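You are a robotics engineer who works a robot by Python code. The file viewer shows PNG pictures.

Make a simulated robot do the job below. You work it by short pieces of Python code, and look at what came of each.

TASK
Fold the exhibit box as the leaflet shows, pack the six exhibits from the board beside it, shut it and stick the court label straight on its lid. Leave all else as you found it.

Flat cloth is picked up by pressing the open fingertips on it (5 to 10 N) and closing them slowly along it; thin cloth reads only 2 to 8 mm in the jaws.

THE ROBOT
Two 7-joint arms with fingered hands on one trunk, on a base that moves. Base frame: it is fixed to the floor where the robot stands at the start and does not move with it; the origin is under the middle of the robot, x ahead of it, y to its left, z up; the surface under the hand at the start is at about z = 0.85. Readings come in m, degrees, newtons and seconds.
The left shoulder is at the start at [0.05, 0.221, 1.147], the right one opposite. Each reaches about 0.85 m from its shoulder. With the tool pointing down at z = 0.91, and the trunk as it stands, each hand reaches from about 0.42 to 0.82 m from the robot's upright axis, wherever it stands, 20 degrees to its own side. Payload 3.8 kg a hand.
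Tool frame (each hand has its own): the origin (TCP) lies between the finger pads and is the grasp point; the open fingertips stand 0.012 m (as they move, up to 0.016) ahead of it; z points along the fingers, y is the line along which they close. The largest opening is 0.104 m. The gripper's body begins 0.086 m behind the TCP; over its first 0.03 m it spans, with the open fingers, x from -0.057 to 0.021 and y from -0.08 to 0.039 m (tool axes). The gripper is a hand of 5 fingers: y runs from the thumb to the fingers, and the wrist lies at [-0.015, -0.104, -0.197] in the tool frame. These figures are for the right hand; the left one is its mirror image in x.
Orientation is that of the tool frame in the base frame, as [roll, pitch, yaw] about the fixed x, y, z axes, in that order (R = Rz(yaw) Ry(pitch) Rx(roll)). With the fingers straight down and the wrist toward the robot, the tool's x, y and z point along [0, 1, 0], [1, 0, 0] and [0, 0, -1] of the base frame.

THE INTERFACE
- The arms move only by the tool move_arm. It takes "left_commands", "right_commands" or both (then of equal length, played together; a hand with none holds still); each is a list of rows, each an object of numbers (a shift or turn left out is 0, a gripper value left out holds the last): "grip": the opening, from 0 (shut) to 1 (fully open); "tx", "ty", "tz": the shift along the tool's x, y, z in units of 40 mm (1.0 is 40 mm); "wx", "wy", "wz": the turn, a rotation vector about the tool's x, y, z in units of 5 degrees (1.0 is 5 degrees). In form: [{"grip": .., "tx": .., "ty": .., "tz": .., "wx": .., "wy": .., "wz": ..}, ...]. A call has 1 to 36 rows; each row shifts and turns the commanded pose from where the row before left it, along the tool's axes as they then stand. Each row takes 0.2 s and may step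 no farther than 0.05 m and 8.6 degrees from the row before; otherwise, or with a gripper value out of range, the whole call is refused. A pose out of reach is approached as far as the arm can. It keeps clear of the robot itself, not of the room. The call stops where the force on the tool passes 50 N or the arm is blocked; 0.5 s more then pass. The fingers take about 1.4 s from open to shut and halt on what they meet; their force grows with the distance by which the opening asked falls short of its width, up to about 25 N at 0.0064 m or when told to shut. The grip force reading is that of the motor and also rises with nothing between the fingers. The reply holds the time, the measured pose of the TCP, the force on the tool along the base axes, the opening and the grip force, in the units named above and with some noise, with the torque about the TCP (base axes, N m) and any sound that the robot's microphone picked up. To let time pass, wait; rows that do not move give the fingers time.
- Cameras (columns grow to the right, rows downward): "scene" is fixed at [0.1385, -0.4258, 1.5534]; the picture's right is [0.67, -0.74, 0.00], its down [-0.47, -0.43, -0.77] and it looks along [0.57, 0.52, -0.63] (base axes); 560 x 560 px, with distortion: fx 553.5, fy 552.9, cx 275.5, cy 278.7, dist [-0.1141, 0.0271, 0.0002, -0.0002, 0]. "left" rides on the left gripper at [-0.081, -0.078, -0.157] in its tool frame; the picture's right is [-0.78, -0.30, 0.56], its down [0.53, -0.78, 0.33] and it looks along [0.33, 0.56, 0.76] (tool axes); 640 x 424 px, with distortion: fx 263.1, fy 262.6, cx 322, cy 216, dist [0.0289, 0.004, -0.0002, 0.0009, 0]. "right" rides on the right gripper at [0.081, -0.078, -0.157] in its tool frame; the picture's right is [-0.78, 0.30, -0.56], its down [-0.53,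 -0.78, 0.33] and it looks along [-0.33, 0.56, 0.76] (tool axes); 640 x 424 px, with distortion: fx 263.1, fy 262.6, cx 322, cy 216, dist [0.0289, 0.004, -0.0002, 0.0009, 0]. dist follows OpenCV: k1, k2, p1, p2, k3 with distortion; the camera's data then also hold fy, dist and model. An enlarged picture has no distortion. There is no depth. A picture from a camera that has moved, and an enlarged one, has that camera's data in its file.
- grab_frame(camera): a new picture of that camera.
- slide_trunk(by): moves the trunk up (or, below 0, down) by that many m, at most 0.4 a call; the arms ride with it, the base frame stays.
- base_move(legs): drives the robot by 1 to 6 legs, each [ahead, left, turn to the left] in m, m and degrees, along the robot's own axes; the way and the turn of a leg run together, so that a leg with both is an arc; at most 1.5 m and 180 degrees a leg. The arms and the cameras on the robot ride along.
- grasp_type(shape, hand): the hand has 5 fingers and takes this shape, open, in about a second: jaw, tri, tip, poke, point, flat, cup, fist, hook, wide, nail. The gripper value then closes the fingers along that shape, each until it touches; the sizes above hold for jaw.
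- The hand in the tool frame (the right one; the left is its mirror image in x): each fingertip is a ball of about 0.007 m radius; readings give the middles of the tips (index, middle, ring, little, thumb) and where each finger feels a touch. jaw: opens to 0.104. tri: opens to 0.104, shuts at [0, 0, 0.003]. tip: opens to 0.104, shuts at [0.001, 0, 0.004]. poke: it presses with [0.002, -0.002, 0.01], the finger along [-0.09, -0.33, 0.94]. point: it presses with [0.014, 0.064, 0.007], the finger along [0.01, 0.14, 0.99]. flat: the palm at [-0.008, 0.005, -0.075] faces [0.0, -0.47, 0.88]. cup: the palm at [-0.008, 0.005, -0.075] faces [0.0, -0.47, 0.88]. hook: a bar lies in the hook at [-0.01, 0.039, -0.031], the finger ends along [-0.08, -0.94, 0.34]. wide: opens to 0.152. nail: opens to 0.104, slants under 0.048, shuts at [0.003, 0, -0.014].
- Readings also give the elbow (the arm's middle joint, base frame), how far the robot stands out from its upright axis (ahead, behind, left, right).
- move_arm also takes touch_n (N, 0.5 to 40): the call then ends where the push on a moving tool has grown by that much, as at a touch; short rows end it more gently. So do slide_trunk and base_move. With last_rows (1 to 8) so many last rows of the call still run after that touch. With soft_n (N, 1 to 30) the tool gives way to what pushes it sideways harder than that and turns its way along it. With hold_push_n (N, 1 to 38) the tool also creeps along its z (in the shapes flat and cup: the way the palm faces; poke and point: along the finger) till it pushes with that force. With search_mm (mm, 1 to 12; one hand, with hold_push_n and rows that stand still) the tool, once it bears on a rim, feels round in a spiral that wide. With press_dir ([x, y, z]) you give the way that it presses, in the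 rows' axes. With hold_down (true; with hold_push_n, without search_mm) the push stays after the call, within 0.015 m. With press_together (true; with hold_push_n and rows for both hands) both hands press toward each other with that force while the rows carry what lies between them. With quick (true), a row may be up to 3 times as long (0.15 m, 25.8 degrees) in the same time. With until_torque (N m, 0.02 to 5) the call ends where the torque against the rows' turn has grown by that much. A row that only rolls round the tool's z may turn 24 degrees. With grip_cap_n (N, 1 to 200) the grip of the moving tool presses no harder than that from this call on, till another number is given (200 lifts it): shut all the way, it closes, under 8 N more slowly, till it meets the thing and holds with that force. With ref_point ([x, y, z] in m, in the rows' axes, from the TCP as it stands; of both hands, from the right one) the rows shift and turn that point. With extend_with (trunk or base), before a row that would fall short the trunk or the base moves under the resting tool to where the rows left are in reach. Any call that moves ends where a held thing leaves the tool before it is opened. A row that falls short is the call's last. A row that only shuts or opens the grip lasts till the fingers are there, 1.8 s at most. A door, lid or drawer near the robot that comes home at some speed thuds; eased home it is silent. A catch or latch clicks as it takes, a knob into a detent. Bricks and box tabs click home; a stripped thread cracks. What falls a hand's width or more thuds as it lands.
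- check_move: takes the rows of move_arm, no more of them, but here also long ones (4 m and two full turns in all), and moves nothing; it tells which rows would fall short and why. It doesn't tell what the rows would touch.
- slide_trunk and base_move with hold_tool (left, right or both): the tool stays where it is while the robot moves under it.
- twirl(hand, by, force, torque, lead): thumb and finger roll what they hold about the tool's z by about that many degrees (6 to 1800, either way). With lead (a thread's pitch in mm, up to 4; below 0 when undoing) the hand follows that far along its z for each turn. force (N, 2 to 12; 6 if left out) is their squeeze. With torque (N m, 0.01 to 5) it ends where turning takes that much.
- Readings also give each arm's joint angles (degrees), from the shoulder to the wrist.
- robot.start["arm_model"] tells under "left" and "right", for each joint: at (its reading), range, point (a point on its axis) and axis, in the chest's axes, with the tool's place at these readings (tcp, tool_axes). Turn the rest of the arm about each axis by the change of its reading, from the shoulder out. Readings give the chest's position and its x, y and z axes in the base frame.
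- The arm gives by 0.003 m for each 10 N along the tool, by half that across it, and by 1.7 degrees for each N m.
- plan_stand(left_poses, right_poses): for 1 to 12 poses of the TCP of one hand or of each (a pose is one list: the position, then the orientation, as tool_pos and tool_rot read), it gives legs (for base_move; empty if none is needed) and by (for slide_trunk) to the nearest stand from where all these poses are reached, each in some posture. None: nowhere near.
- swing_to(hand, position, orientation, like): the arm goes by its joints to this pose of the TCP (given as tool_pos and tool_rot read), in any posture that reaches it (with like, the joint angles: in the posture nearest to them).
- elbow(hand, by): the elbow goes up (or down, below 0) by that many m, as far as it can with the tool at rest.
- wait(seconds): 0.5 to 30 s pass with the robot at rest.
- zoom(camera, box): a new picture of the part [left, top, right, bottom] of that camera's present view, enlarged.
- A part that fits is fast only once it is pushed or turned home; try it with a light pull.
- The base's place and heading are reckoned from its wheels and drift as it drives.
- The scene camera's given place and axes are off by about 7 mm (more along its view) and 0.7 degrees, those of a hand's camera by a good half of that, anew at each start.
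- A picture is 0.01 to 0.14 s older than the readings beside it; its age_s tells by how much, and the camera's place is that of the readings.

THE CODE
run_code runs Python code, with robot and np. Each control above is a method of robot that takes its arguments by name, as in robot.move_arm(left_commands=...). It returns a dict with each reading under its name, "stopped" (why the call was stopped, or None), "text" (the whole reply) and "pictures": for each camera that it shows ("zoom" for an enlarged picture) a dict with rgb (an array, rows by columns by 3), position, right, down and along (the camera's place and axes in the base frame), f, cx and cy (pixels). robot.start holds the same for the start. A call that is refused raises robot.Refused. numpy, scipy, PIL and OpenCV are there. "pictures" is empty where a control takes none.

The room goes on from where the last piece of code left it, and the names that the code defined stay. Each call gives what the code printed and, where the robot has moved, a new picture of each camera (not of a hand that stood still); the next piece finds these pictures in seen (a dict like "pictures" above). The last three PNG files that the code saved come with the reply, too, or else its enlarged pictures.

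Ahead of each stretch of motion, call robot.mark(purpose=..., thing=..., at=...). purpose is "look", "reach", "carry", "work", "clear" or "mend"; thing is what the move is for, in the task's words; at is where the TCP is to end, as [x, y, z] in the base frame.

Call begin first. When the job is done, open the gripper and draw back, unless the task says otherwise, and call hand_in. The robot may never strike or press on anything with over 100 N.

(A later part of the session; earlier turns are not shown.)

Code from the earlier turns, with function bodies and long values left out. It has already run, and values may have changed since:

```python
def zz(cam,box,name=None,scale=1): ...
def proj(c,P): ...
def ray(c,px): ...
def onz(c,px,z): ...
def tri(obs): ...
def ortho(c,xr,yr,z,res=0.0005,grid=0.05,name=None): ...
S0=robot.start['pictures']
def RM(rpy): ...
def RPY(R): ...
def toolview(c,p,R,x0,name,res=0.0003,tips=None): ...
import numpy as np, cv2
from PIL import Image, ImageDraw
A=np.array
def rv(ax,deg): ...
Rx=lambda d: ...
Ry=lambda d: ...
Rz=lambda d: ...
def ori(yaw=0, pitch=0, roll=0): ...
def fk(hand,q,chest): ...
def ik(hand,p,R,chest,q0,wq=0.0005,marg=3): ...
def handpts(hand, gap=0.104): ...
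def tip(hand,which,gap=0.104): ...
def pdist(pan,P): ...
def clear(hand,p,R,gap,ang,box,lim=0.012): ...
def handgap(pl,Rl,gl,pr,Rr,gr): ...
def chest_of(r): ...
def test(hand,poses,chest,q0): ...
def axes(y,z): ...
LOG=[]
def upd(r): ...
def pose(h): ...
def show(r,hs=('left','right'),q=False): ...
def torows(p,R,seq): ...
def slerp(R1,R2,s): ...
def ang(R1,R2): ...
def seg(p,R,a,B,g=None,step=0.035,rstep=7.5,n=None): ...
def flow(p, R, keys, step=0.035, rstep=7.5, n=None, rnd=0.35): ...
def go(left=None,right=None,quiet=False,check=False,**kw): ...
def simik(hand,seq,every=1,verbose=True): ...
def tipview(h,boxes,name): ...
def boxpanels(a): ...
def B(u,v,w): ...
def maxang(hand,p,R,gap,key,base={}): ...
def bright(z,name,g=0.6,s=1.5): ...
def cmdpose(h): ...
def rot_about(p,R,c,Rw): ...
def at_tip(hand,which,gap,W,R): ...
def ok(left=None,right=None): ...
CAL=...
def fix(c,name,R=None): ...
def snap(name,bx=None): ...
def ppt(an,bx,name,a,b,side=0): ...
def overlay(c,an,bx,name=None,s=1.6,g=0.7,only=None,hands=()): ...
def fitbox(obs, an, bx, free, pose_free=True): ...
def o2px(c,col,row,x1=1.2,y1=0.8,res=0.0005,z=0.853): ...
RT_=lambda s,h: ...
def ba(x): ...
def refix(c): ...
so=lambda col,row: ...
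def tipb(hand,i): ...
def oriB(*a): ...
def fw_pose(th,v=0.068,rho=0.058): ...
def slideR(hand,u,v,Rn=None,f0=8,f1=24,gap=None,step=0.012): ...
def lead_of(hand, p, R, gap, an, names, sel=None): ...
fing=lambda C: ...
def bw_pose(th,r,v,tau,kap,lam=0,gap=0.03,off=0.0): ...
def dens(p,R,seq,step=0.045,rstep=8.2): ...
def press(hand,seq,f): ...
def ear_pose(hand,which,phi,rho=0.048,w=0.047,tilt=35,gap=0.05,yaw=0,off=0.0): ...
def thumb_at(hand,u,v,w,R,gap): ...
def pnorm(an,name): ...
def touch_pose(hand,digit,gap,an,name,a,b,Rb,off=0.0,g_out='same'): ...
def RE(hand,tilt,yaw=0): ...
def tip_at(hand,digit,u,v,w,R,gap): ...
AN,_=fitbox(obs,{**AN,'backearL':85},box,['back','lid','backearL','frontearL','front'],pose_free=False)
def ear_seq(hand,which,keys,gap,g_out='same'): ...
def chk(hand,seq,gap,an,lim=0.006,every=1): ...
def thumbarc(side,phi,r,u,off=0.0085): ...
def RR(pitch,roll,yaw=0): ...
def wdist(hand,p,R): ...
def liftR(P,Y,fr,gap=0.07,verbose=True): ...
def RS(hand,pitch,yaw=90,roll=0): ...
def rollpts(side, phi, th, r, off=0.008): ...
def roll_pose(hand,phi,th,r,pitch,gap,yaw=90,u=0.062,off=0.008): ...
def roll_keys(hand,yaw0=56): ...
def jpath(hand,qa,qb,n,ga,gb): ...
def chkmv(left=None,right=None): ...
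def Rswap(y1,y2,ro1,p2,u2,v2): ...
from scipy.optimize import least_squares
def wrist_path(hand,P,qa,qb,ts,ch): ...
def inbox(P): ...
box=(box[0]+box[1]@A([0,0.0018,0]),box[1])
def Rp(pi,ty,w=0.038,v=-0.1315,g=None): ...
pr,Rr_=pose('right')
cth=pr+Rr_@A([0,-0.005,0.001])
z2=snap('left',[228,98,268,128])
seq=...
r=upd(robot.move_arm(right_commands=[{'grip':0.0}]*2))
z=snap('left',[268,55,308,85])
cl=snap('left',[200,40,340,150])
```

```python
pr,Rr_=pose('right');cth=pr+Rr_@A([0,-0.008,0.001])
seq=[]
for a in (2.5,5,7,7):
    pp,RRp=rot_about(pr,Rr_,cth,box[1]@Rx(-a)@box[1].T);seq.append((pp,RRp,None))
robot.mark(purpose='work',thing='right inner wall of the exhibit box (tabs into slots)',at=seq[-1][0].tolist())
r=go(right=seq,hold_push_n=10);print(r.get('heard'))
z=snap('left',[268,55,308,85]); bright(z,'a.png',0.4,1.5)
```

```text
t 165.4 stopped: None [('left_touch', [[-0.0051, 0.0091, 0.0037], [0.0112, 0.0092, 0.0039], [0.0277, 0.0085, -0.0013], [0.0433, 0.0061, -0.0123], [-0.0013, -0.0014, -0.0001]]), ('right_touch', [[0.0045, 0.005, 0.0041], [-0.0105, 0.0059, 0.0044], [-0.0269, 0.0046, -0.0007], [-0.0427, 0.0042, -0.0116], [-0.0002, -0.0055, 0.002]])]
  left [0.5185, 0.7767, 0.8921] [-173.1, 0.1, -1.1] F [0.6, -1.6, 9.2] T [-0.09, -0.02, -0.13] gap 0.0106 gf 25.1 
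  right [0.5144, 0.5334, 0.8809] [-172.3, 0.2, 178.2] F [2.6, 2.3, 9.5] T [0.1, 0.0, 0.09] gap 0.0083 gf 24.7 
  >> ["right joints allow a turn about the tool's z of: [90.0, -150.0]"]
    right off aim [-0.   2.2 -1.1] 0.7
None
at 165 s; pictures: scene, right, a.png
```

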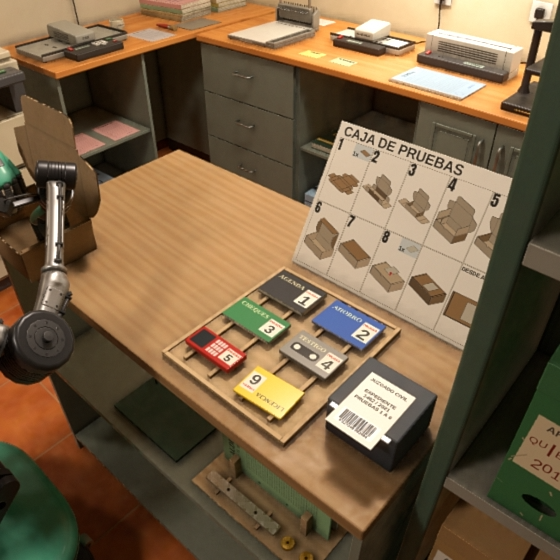

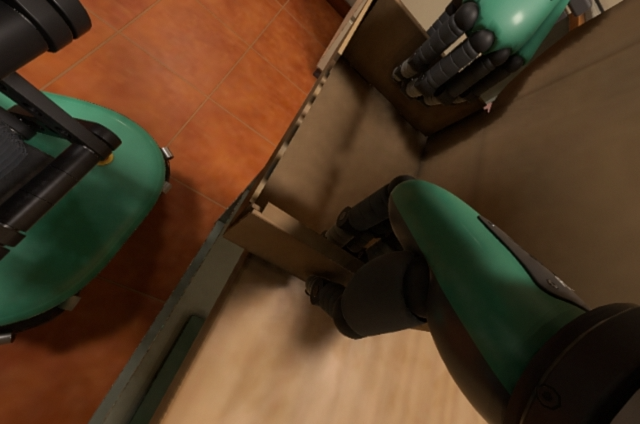

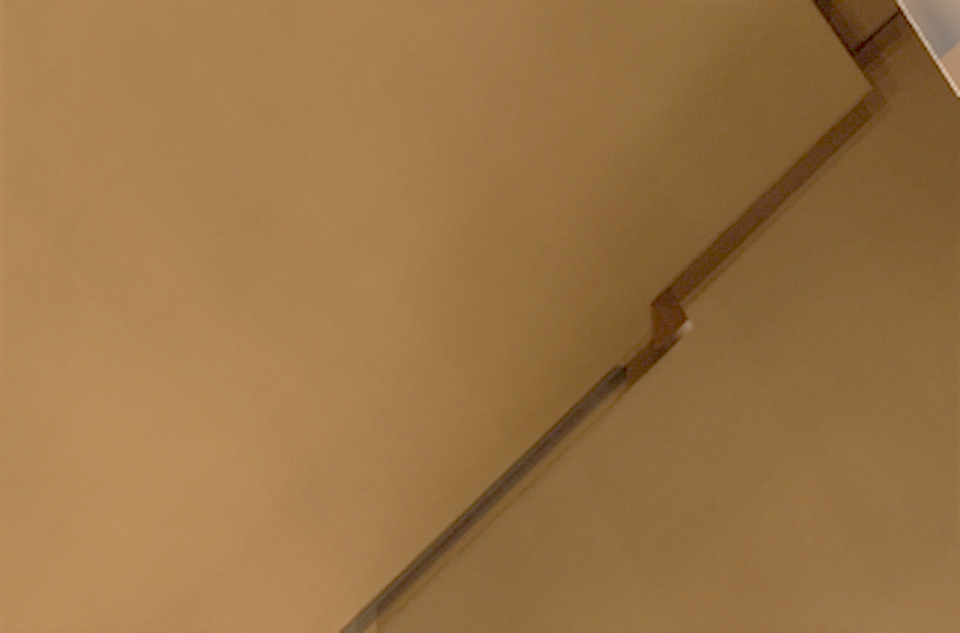

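```python
pr,Rr_=cmdpose('right');cth=pr+Rr_@A([0,-0.009,0.001])
seq=[]
for a in (1.5,3,3,3):
    pp,RRp=rot_about(pr,Rr_,cth,box[1]@Rx(-a)@box[1].T);seq.append((pp,RRp,None))
r=go(right=seq,hold_push_n=18);print(r.get('heard'))
z=snap('left',[268,55,308,85]); bright(z,'a.png',0.4,1.5)
z=snap('right',[210,170,330,260]); bright(z,'b.png',0.6,1.5)
```

```text
t 166.4 stopped: None [('left_touch', [[-0.0048, 0.0086, 0.0041], [0.0115, 0.0095, 0.0041], [0.0269, 0.0082, -0.0011], [0.0426, 0.0072, -0.0114], [-0.0007, -0.0012, 0.0002]]), ('right_touch', [[0.0049, 0.0051, 0.0039], [-0.011, 0.0052, 0.0043], [-0.0284, 0.0053, 0.0002], [-0.0431, 0.0037, -0.0118], [0.0001, -0.0057, -0.0003]])]
  left [0.5184, 0.7769, 0.892] [-173.1, 0.1, -1.1] F [4.0, -2.3, 7.2] T [-0.1, -0.03, -0.1] gap 0.0105 gf 25.3 
  right [0.5142, 0.5335, 0.8812] [-169.4, 0.5, 178.2] F [-0.7, 4.3, 17.7] T [0.16, -0.01, 0.11] gap 0.0084 gf 24.6 
  >> ["right joints allow a turn about the tool's z of: [90.0, -150.0]"]
    right off aim [0.3 0.8 4.6] 0.3
None
at 166 s; pictures: scene, a.png, b.png
```

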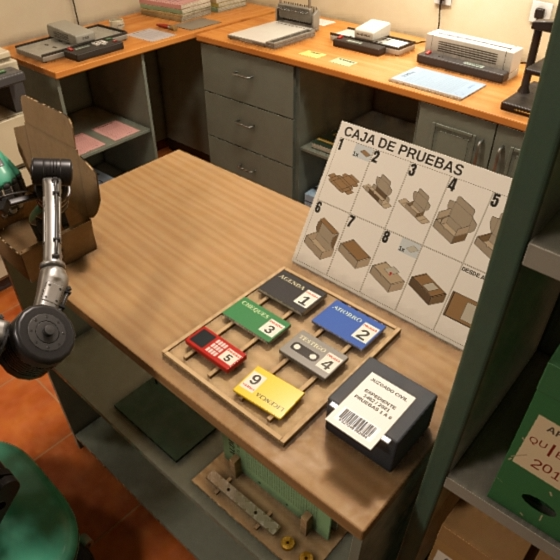

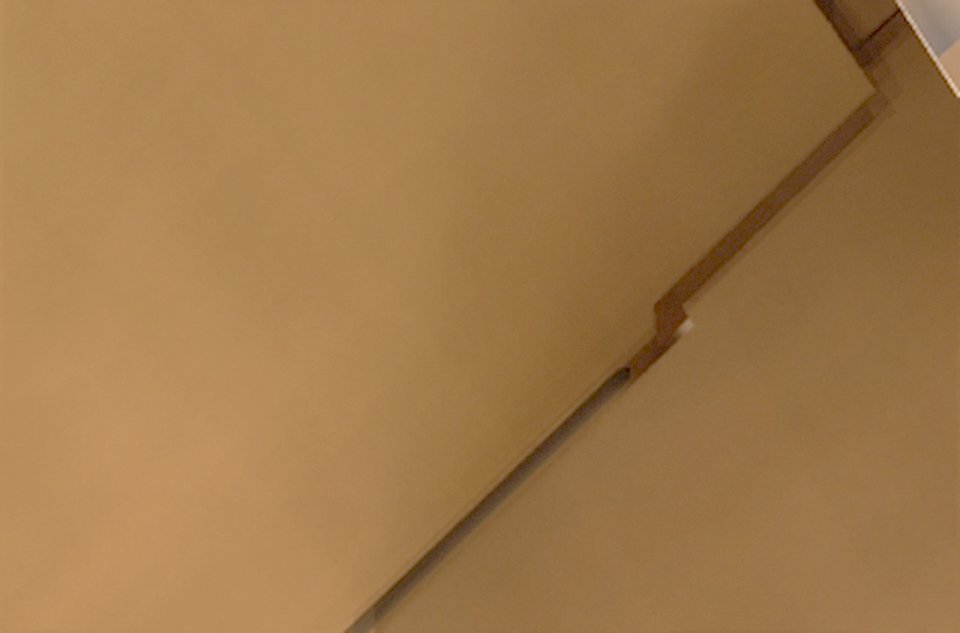

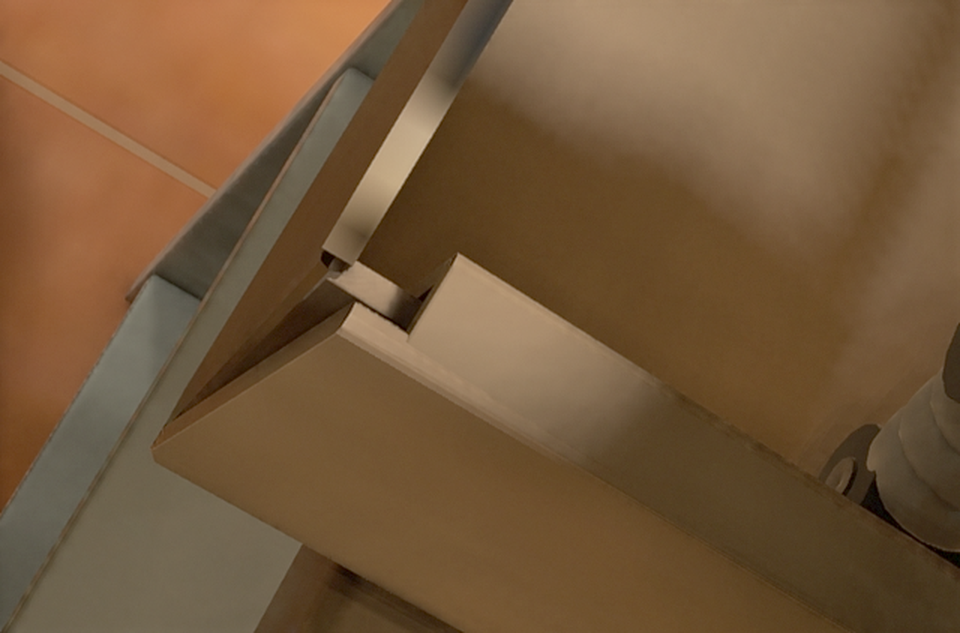

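```python
rows=[{'ty':0.018},{'ty':0.018},{'ty':0.018},{},{}]
r=upd(robot.move_arm(right_commands=rows,hold_push_n=18));show(r);print(r.get('heard'))
z=snap('left',[268,55,308,85]); bright(z,'a.png',0.4,1.5)
z=snap('right',[210,170,330,260]); bright(z,'b.png',0.6,1.5)
```

```text
t 167.6 stopped: None [('left_touch', [[-0.0047, 0.0093, 0.0042], [0.0106, 0.0093, 0.0039], [0.0276, 0.0081, -0.0004], [0.0424, 0.0068, -0.0121], [-0.0013, -0.0003, -0.0003]]), ('right_touch', [[0.0053, 0.0046, 0.0043], [-0.0101, 0.0035, 0.0028], [-0.028, 0.0038, 0.0004], [-0.0421, 0.0022, -0.0123], [0.0, -0.0055, 0.0001]])]
  left [0.5184, 0.7767, 0.8921] [-173.0, 0.1, -1.1] F [2.7, -2.1, 6.9] T [-0.08, 0.01, -0.12] gap 0.0105 gf 25.0 
  right [0.5147, 0.534, 0.8807] [-169.3, 0.6, 178.1] F [-0.8, 0.7, 18.4] T [0.07, 0.0, 0.1] gap 0.0087 gf 24.9 
  >> ["right joints allow a turn about the tool's z of: [90.0, -150.0]"]
None
at 168 s; pictures: scene, a.png, b.png
```

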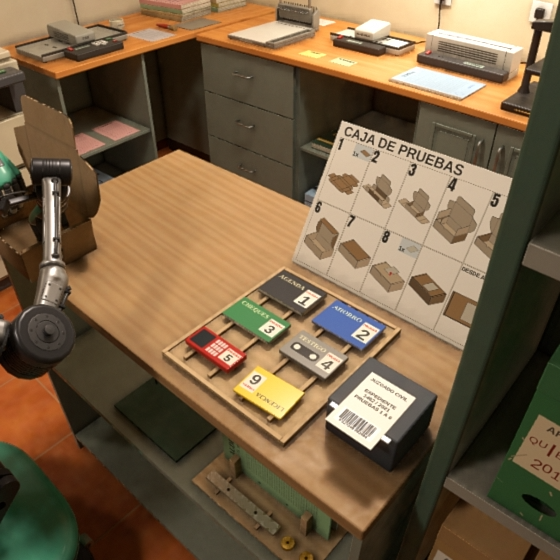

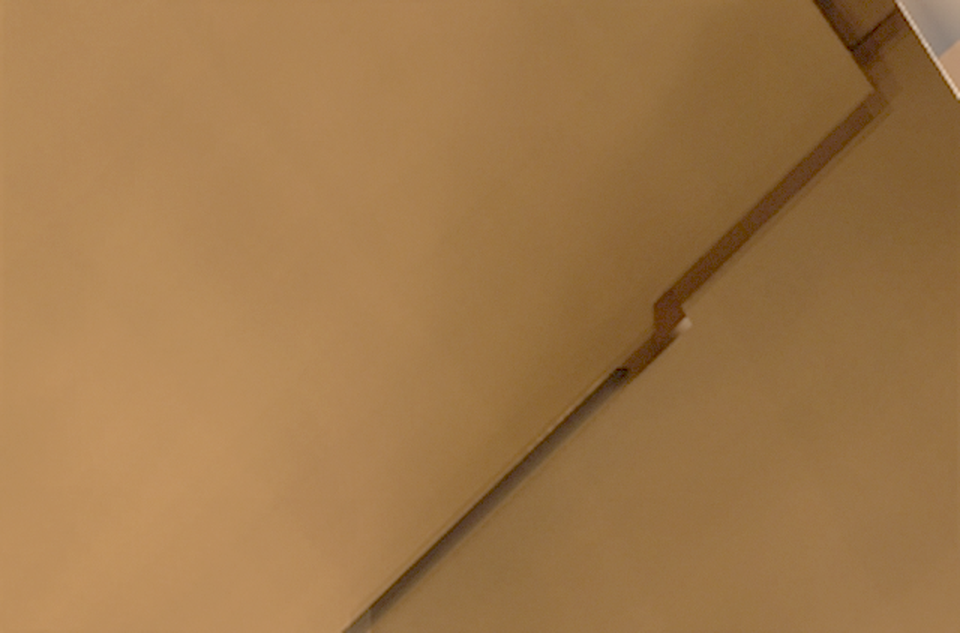

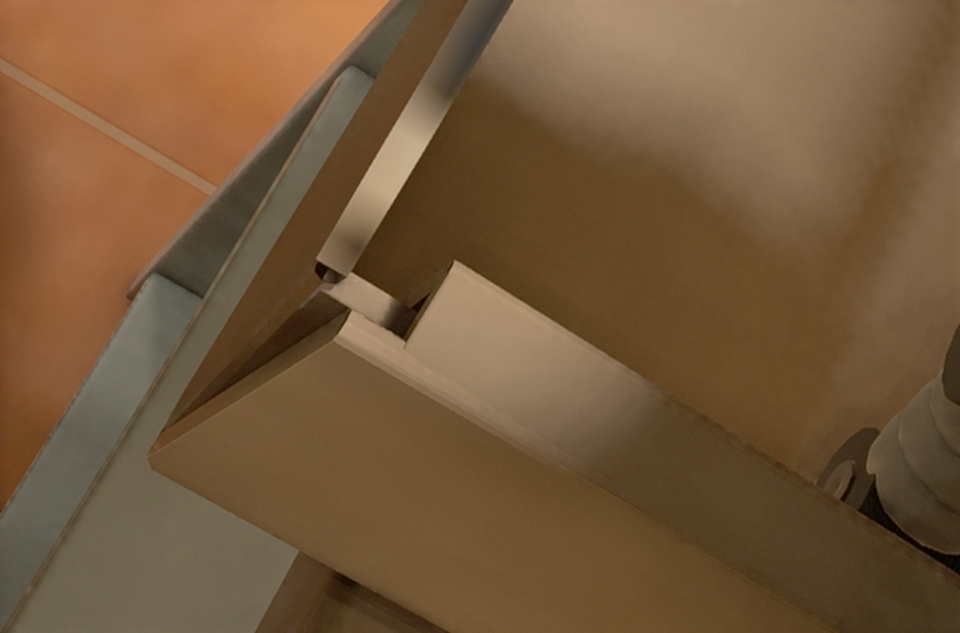

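```python
print([ (round(l.get('time_s',0),1),l.get('heard')) for l in LOG if isinstance(l,dict) and l.get('heard')])
cr=snap('right');cl=snap('left')
ims=[]
for u in (0.022,0.105):
    row=[]
    for cam,c,s in (('right',cr,1),('left',cl,-1)):
        px=proj(c,B(u+0.016,s*0.1165,0.003));print(cam,np.round(px),np.round(inbox(c['position']),3))
        z=snap(cam,[int(px[0])-24,int(px[1])-17,int(px[0])+24,int(px[1])+17])
        im=(255*(z['rgb']/255.)**0.45).astype(np.uint8)
        row.append(im[:,::-1] if cam=='right' else im)
    ims.append(np.concatenate(row,1))
Image.fromarray(np.concatenate(ims,0)).save('a.png')
```

```text
[(145.5, 'click, click')]
right [371.  59.] [-0.014 -0.161  0.196]
left [288.  76.] [-0.01   0.176  0.204]
right [420. 110.] [-0.014 -0.161  0.196]
left [240. 122.] [-0.01   0.176  0.204]
at 168 s; pictures: a.png
```

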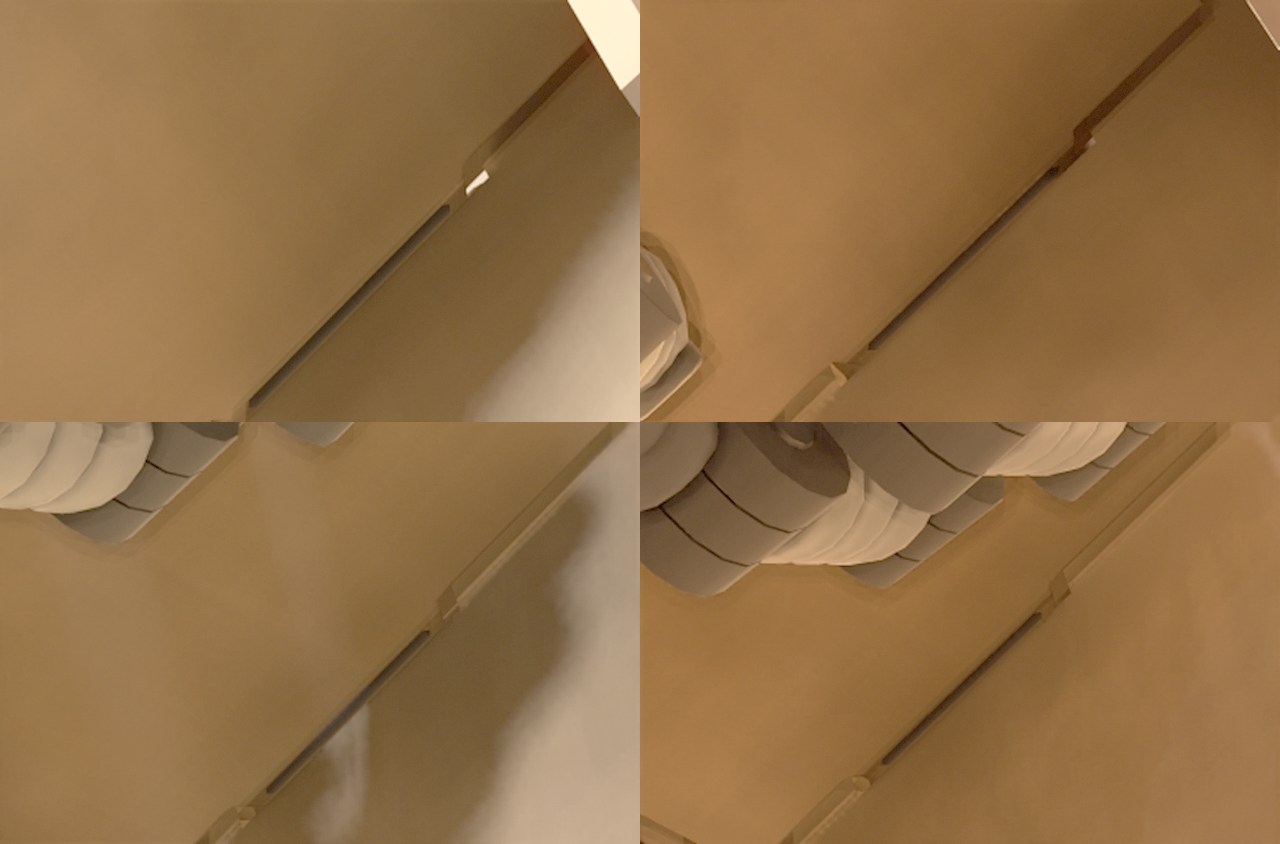

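```python
r=upd(robot.move_arm(right_commands=[{}]*5,hold_push_n=7,grip_cap_n=9));show(r);print(r.get('heard'))
def tabs():
    cr=snap('right');cl=snap('left');ims=[]
    for u in (0.022,0.105):
        row=[]
        for cam,c,s in (('right',cr,1),('left',cl,-1)):
            px=proj(c,B(u+0.016,s*0.1165,0.003))
            z=snap(cam,[int(px[0])-24,int(px[1])-17,int(px[0])+24,int(px[1])+17])
            im=(255*(z['rgb']/255.)**0.45).astype(np.uint8)
            row.append(im[:,::-1] if cam=='right' else im)
        ims.append(np.concatenate(row,1))
    Image.fromarray(np.concatenate(ims,0)).save('a.png')
tabs()
```

```text
t 168.9 stopped: None [('left_touch', [[-0.0072, 0.0091, 0.0038], [0.0123, 0.0088, 0.0035], [0.0279, 0.008, -0.0007], [0.0429, 0.0072, -0.0122], [-0.001, -0.0019, 0.0002]]), ('right_touch', [[0.0059, 0.0036, 0.0038], [-0.0115, 0.0042, 0.0042], [-0.0276, 0.0037, 0.0011], None, [-0.0005, -0.0065, 0.0009]]), ('heard', 'click, click, click, click, click, click')]
  left [0.5188, 0.7767, 0.8921] [-173.1, 0.1, -1.0] F [1.5, -1.1, 7.3] T [-0.1, -0.01, -0.08] gap 0.0102 gf 25.2 
  right [0.5144, 0.5341, 0.8811] [-168.9, 0.4, 178.0] F [-0.7, 0.9, 7.4] T [0.02, -0.05, -0.01] gap 0.0096 gf 9.7 
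  >> ["right joints allow a turn about the tool's z of: [90.0, -150.0]", 'heard: click, click, click, click, click, click']
click, click, click, click, click, click
at 169 s; pictures: scene, a.png
```

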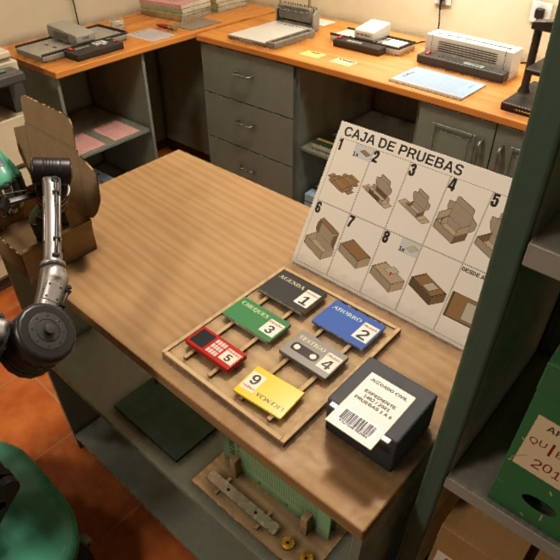

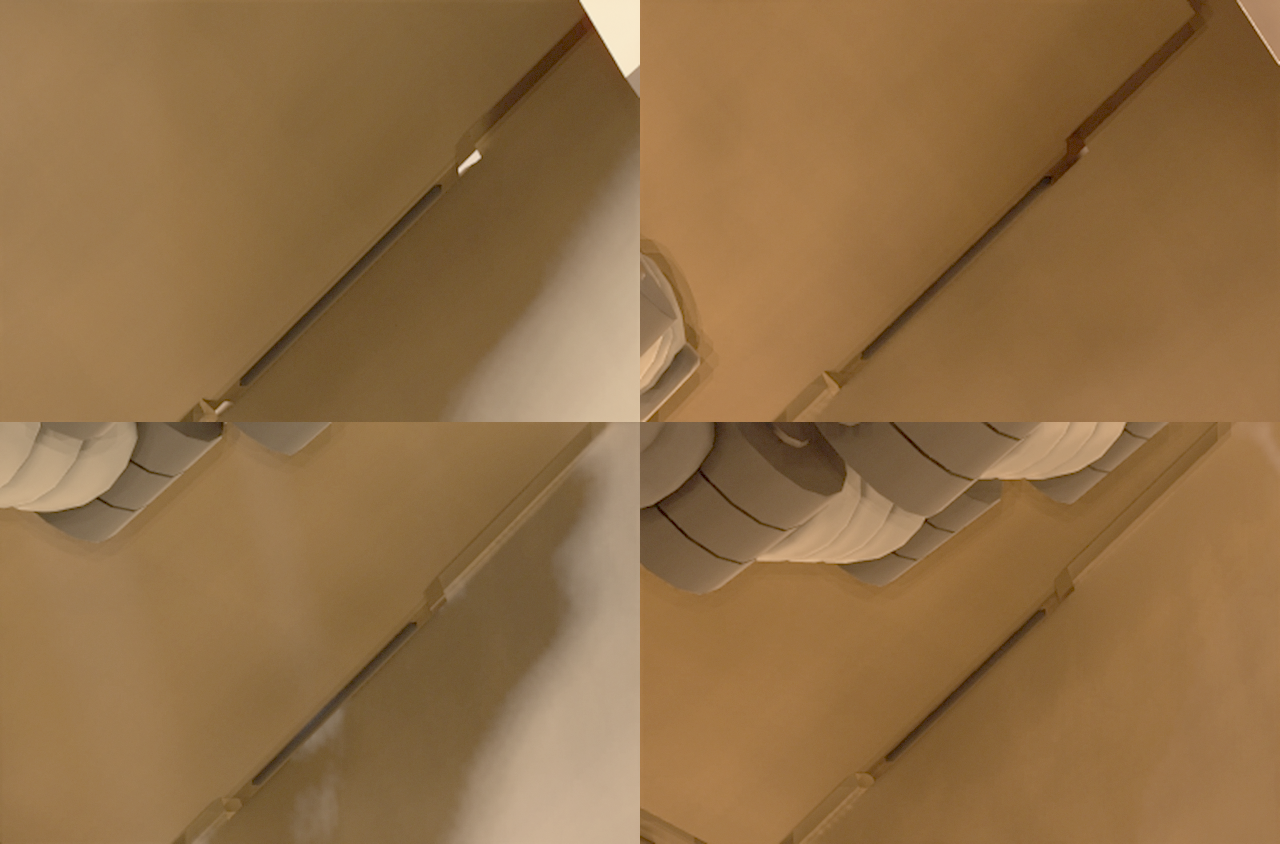

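```python
z=snap('scene',[10,85,110,185]); bright(z,'a.png',0.7,1.6)
z=snap('scene',[290,195,420,305]); bright(z,'b.png',1.0,2.0)
z=snap('scene',[385,225,490,340]); bright(z,'c.png',1.0,1.8)
```

```text
at 169 s; pictures: a.png, b.png, c.png
```

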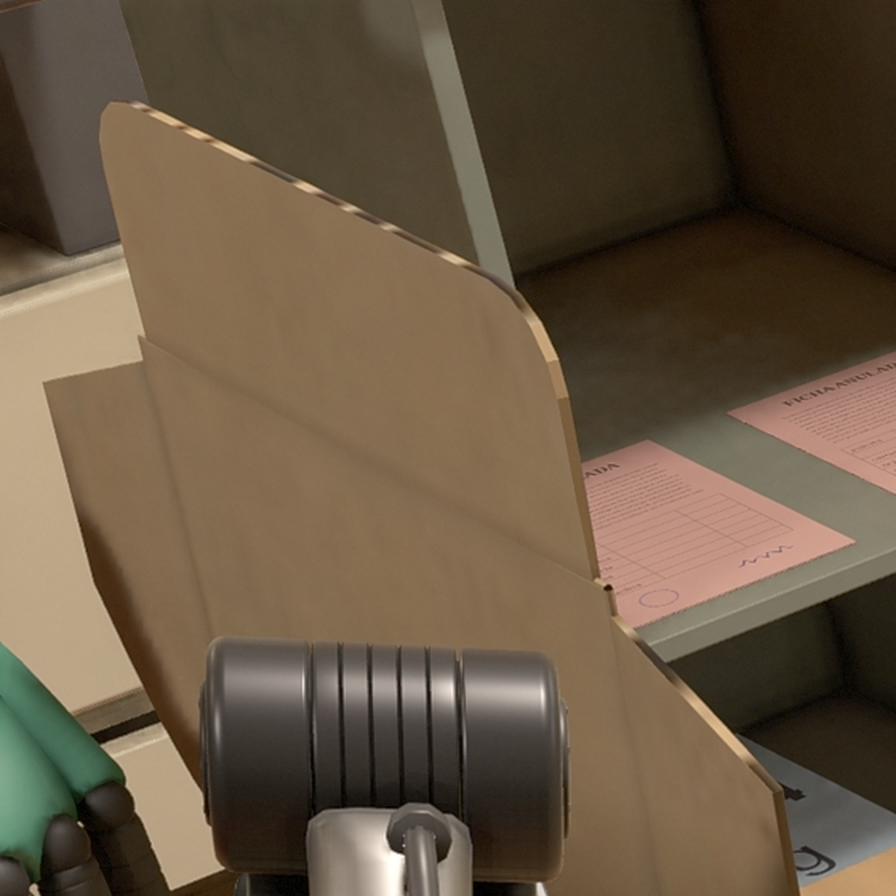

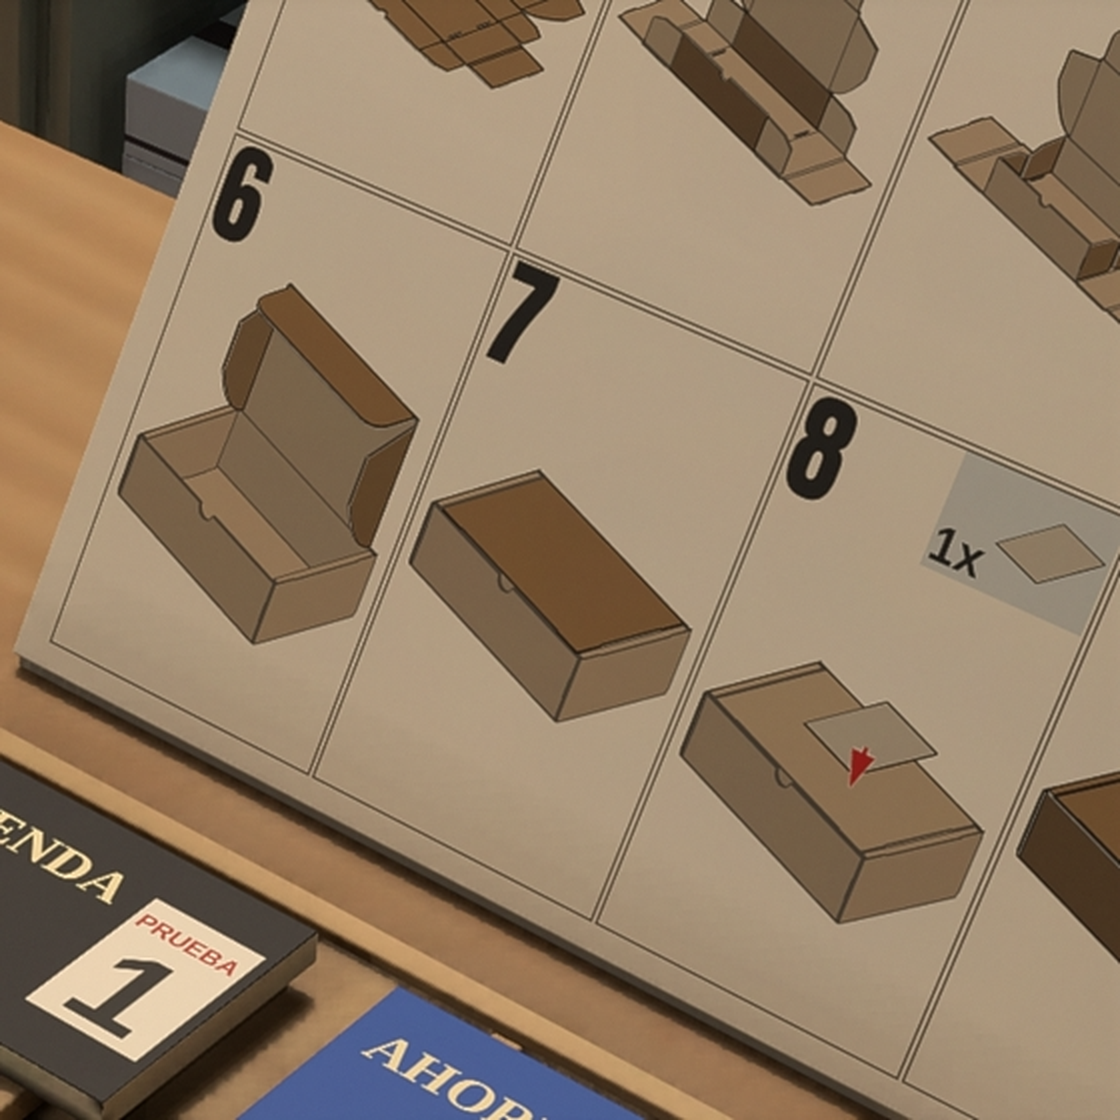

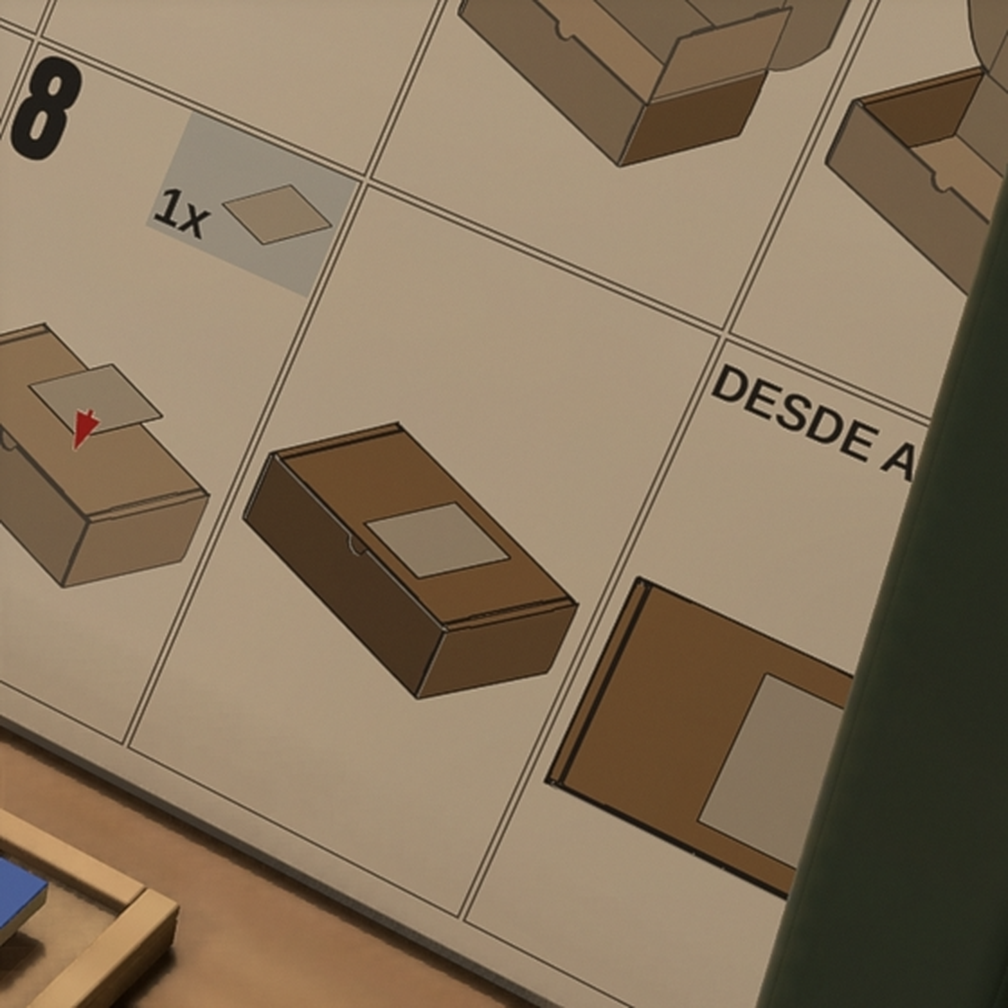

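```python
print(S0.keys(), CAL if not hasattr(CAL,'keys') else {k:CAL[k] for k in CAL})
zb=snap('scene',[155,255,405,455]); bright(zb,'a.png',0.9,2.2)
s0r=fix(S0['right'],'right'); s0l=fix(S0['left'],'left')
bright(s0r,'b.png',0.8,2.0); bright(s0l,'c.png',0.8,2.0)
print(s0r['position'],s0l['position'],zb['rgb'].shape)
```

```text
dict_keys(['scene', 'right', 'left']) {'right': (array([ 0.0041,  0.0056, -0.001 ]), array([ 0.0072, -0.0045, -0.0031])), 'left': (array([-0.001 ,  0.0071,  0.0028]), array([ 0.0033, -0.005 ,  0.0028])), 'scene': (array([ 0.0142,  0.0104, -0.008 ]), array([ 0.0109,  0.0039, -0.0054]))}
[ 0.399  -0.0447  1.2485] [0.4381 0.2074 1.2011] (560, 560, 3)
at 169 s; pictures: a.png, b.png, c.png
```

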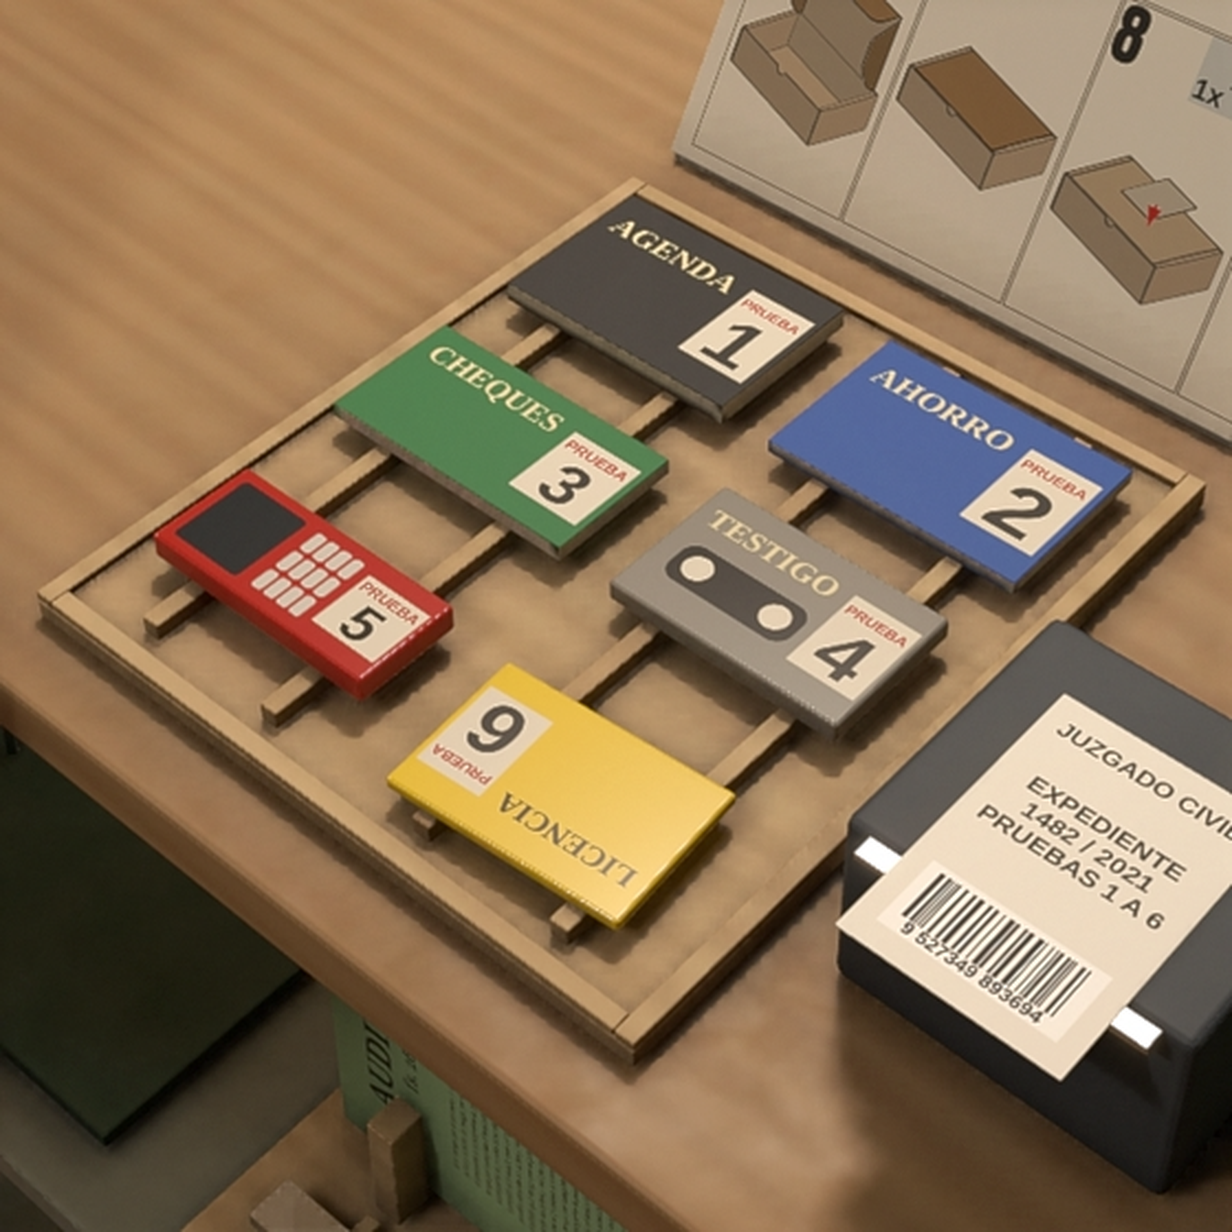

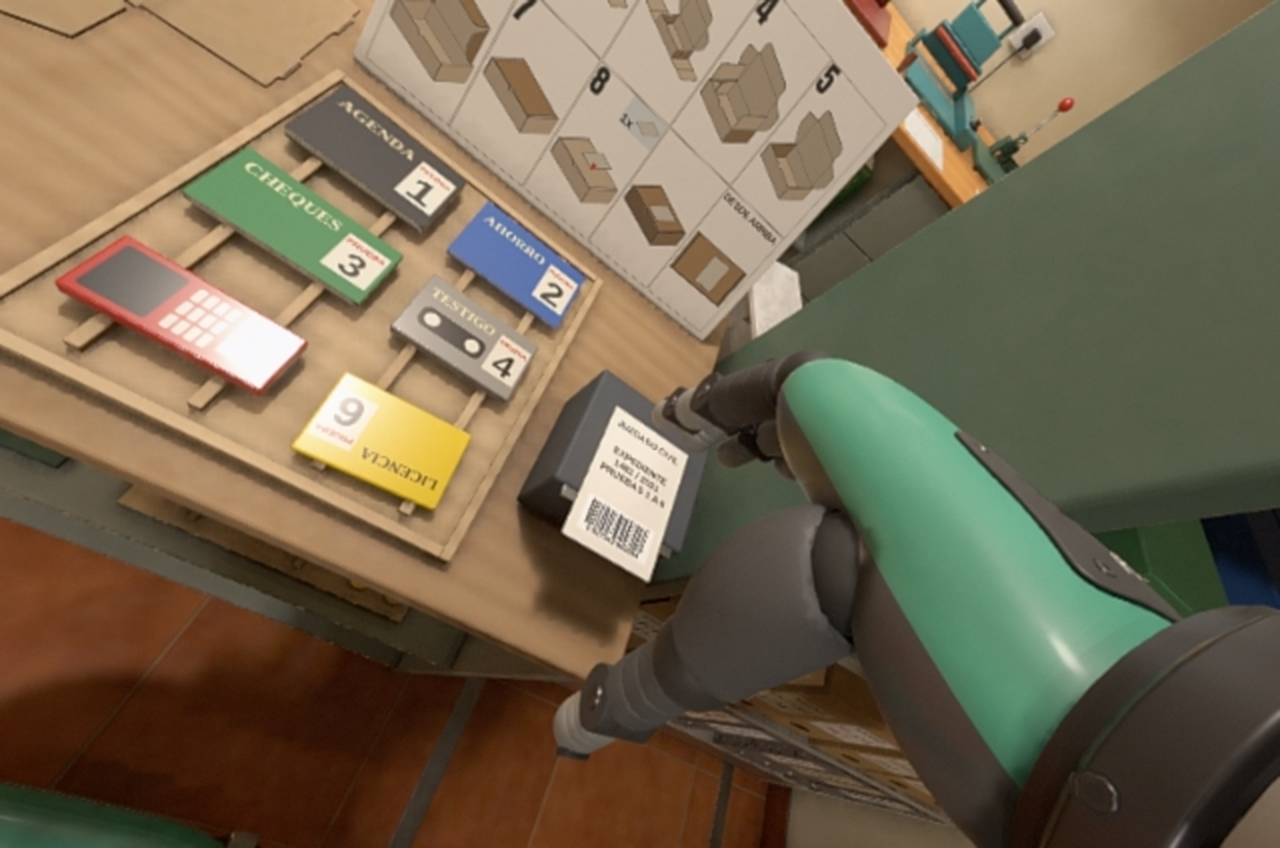

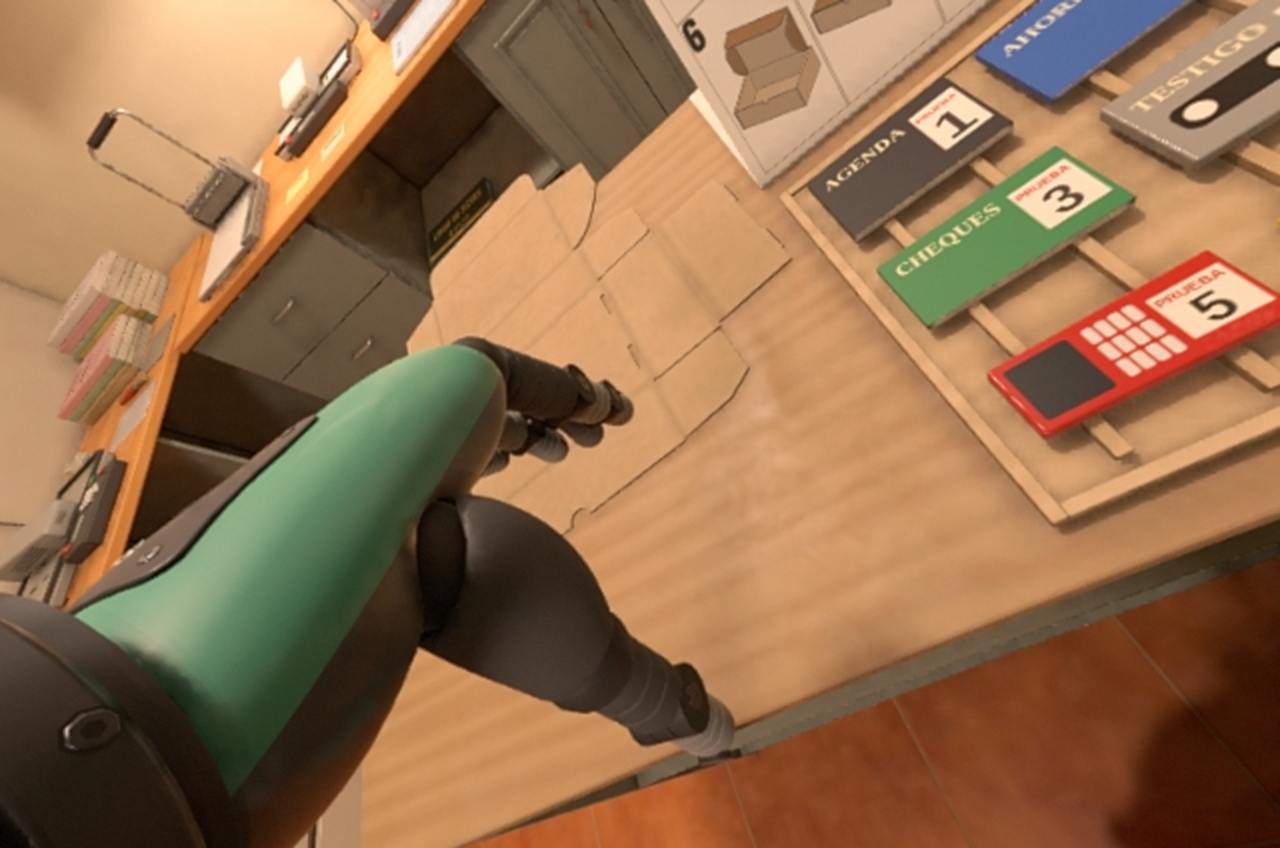

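```python
OB={1:dict(s=[(637,196),(844,314),(722,409),(508,286)],r=[(343,85),(466,183),(420,226),(286,124)],l=[(808,184),(947,76),(1013,122),(855,236)]),
2:dict(s=[(888,341),(1132,471),(1015,584),(768,443)],r=[(487,201),(587,277),(556,325),(448,250)],l=[(975,53),None,None,(1049,99)]),
3:dict(s=[(446,326),(668,463),(558,549),(332,405)],r=[(248,146),(402,255),(358,303),(184,189)],l=[(877,268),(1057,146),(1136,197),(927,326)]),
4:dict(s=[(722,488),(947,619),(836,722),(612,581)],r=[(434,277),(536,346),(505,393),(391,322)],l=[(1101,108),None,None,(1194,160)]),
5:dict(s=[(247,469),(453,605),(361,685),(155,532)],r=[(125,236),(307,341),(260,390),(56,281)],l=[(989,373),(1209,250),None,(1045,433)]),
6:dict(s=[(509,663),(735,794),(619,922),(388,775)],r=[(346,373),(470,433),(433,504),(293,443)],l=[None]*4),
'lab':dict(s=[(1064,694),None,(1061,1080),(837,924)],r=[(617,406),(689,455),(650,581),(562,532)],l=[None]*4)}
def rectc(x):
    cx,cy,cz,yaw,Wd,Ln=x;Rm=Rz(yaw)
    return [A([cx,cy,cz])+Rm@A([a*Wd/2,b*Ln/2,0]) for a,b in ((1,1),(1,-1),(-1,-1),(-1,1))]
def fitrect(obs,x0=(0.65,0,0.88,0,0.06,0.1)):
    def f(x):
        C=rectc(x);out=[]
        for c,sc,pts in obs:
            for P,px in zip(C,pts):
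                if px is None:continue
                d=ray(c,((px[0]+0.5)/sc-0.5,(px[1]+0.5)/sc-0.5));out+=list(np.cross(P-c['position'],d)*1000)
        return A(out)
    s=least_squares(f,x0,x_scale=[.01,.01,.01,1,.01,.01]);return s.x,np.sqrt(np.mean(s.fun**2)*3)
EX={}
for k,o in OB.items():
    x,e=fitrect([(zb,2.2,o['s']),(s0r,2,o['r']),(s0l,2,o['l'])]);EX[k]=x;print(k,np.round(x,4),round(e,2))
# thickness from vertical edges in the scene zoom (top corner -> bottom corner)
for k,(a,b) in {1:((722,409),(722,423)),2:((1015,584),(1015,593)),3:((558,549),(558,560)),4:((836,722),(836,742)),5:((361,685),(361,702)),6:((619,922),(619,930))}.items():
    P=onz(zb,(a[0]/2.2,a[1]/2.2),EX[k][2]);d=ray(zb,(b[0]/2.2,b[1]/2.2));o=zb['position'];t=((P-o)[:2]@d[:2])/(d[:2]@d[:2]);print(k,'bottom z',round((o+t*d)[2],4))
```

```text
1 [ 0.7458  0.0911  0.881  -0.7023  0.0708  0.1066] 3.62
2 [ 0.7479 -0.0375  0.8787  1.4863  0.0725  0.1072] 3.11
3 [ 0.6484  0.0913  0.8796 -0.2902  0.0575  0.1117] 3.16
4 [ 0.6505 -0.0368  0.8816  1.4048  0.0583  0.095 ] 3.19
5 [0.5507 0.0905 0.8851 0.6709 0.0419 0.1012] 3.26
6 [ 0.5452 -0.0353  0.8821  4.6675  0.0591  0.0898] 1.94
lab [ 0.5824 -0.1921  0.9357  0.1608  0.1099  0.074 ] 1.99
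1 bottom z 0.874
2 bottom z 0.8743
3 bottom z 0.8742
4 bottom z 0.8719
5 bottom z 0.8769
6 bottom z 0.8783
at 169 s; pictures: none, as the robot has not moved
```

```python
def sp(px,z,c=zb,s=2.2): return np.round(onz(c,((px[0]+.5)/s-.5,(px[1]+.5)/s-.5),z),4)
for nm,a,b,c_ in [('rail L1',(150,622),(72,342),(1124,453)),('rail L2',(268,709),(195,403),(1275,383)),('rail R2',(560,922),(405,508),None),('frame NL',(38,594),None,(1057,520)),('frame NR',(634,1047),(449,558),None),('frame FL',(637,177),(337,70),(781,193))]:
    ob=[(zb,(a[0]/2.2,a[1]/2.2))]+([(s0r,(b[0]/2,b[1]/2))] if b else [])+([(s0l,(c_[0]/2,c_[1]/2))] if c_ else [])
    P,e=tri(ob);print(nm,np.round(P,4),np.round(A(e)*1000,1))
for px in [(144,618),(157,626),(262,704),(275,713),(415,817),(430,825),(551,916),(567,927)]:print(px,sp(px,0.874))
print(sp((157,626),0.874),sp((157,638),0.866))
pl,Rl=pose('left');pr,Rr_=pose('right')
print(box,pl,pr)
ortho(zb,(0.47,0.85),(-0.27,0.2),0.878,res=0.0004,name='a.png')
```

```text
rail L1 [0.5076 0.1205 0.8728] [3.5 1.8 3.8]
rail L2 [0.5083 0.0622 0.8721] [3.6 2.  3.9]
rail R2 [ 0.5093 -0.0684  0.8784] [1.2 1.2]
frame NL [0.4919 0.1616 0.8725] [2.7 2.7]
frame NR [ 0.4952 -0.1107  0.8714] [1.1 1.1]
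frame FL [0.8034 0.1614 0.8696] [4.5 1.3 3.3]
(144, 618) [0.5108 0.1243 0.874 ]
(157, 626) [0.5113 0.1182 0.874 ]
(262, 704) [0.5115 0.0658 0.874 ]
(275, 713) [0.5118 0.0598 0.874 ]
(415, 817) [ 0.512  -0.0049  0.874 ]
(430, 825) [ 0.5129 -0.0106  0.874 ]
(551, 916) [ 0.5128 -0.0625  0.874 ]
(567, 927) [ 0.513  -0.0689  0.874 ]
[0.5113 0.1182 0.874 ] [0.512  0.1203 0.866 ]
(array([0.4431, 0.6554, 0.85  ]), array([[ 0.9998,  0.0181,  0.    ],
       [-0.0181,  0.9998,  0.    ],
       [ 0.    ,  0.    ,  1.    ]])) [0.5188 0.7767 0.8921] [0.5144 0.5341 0.8811]
at 169 s; pictures: a.png
```

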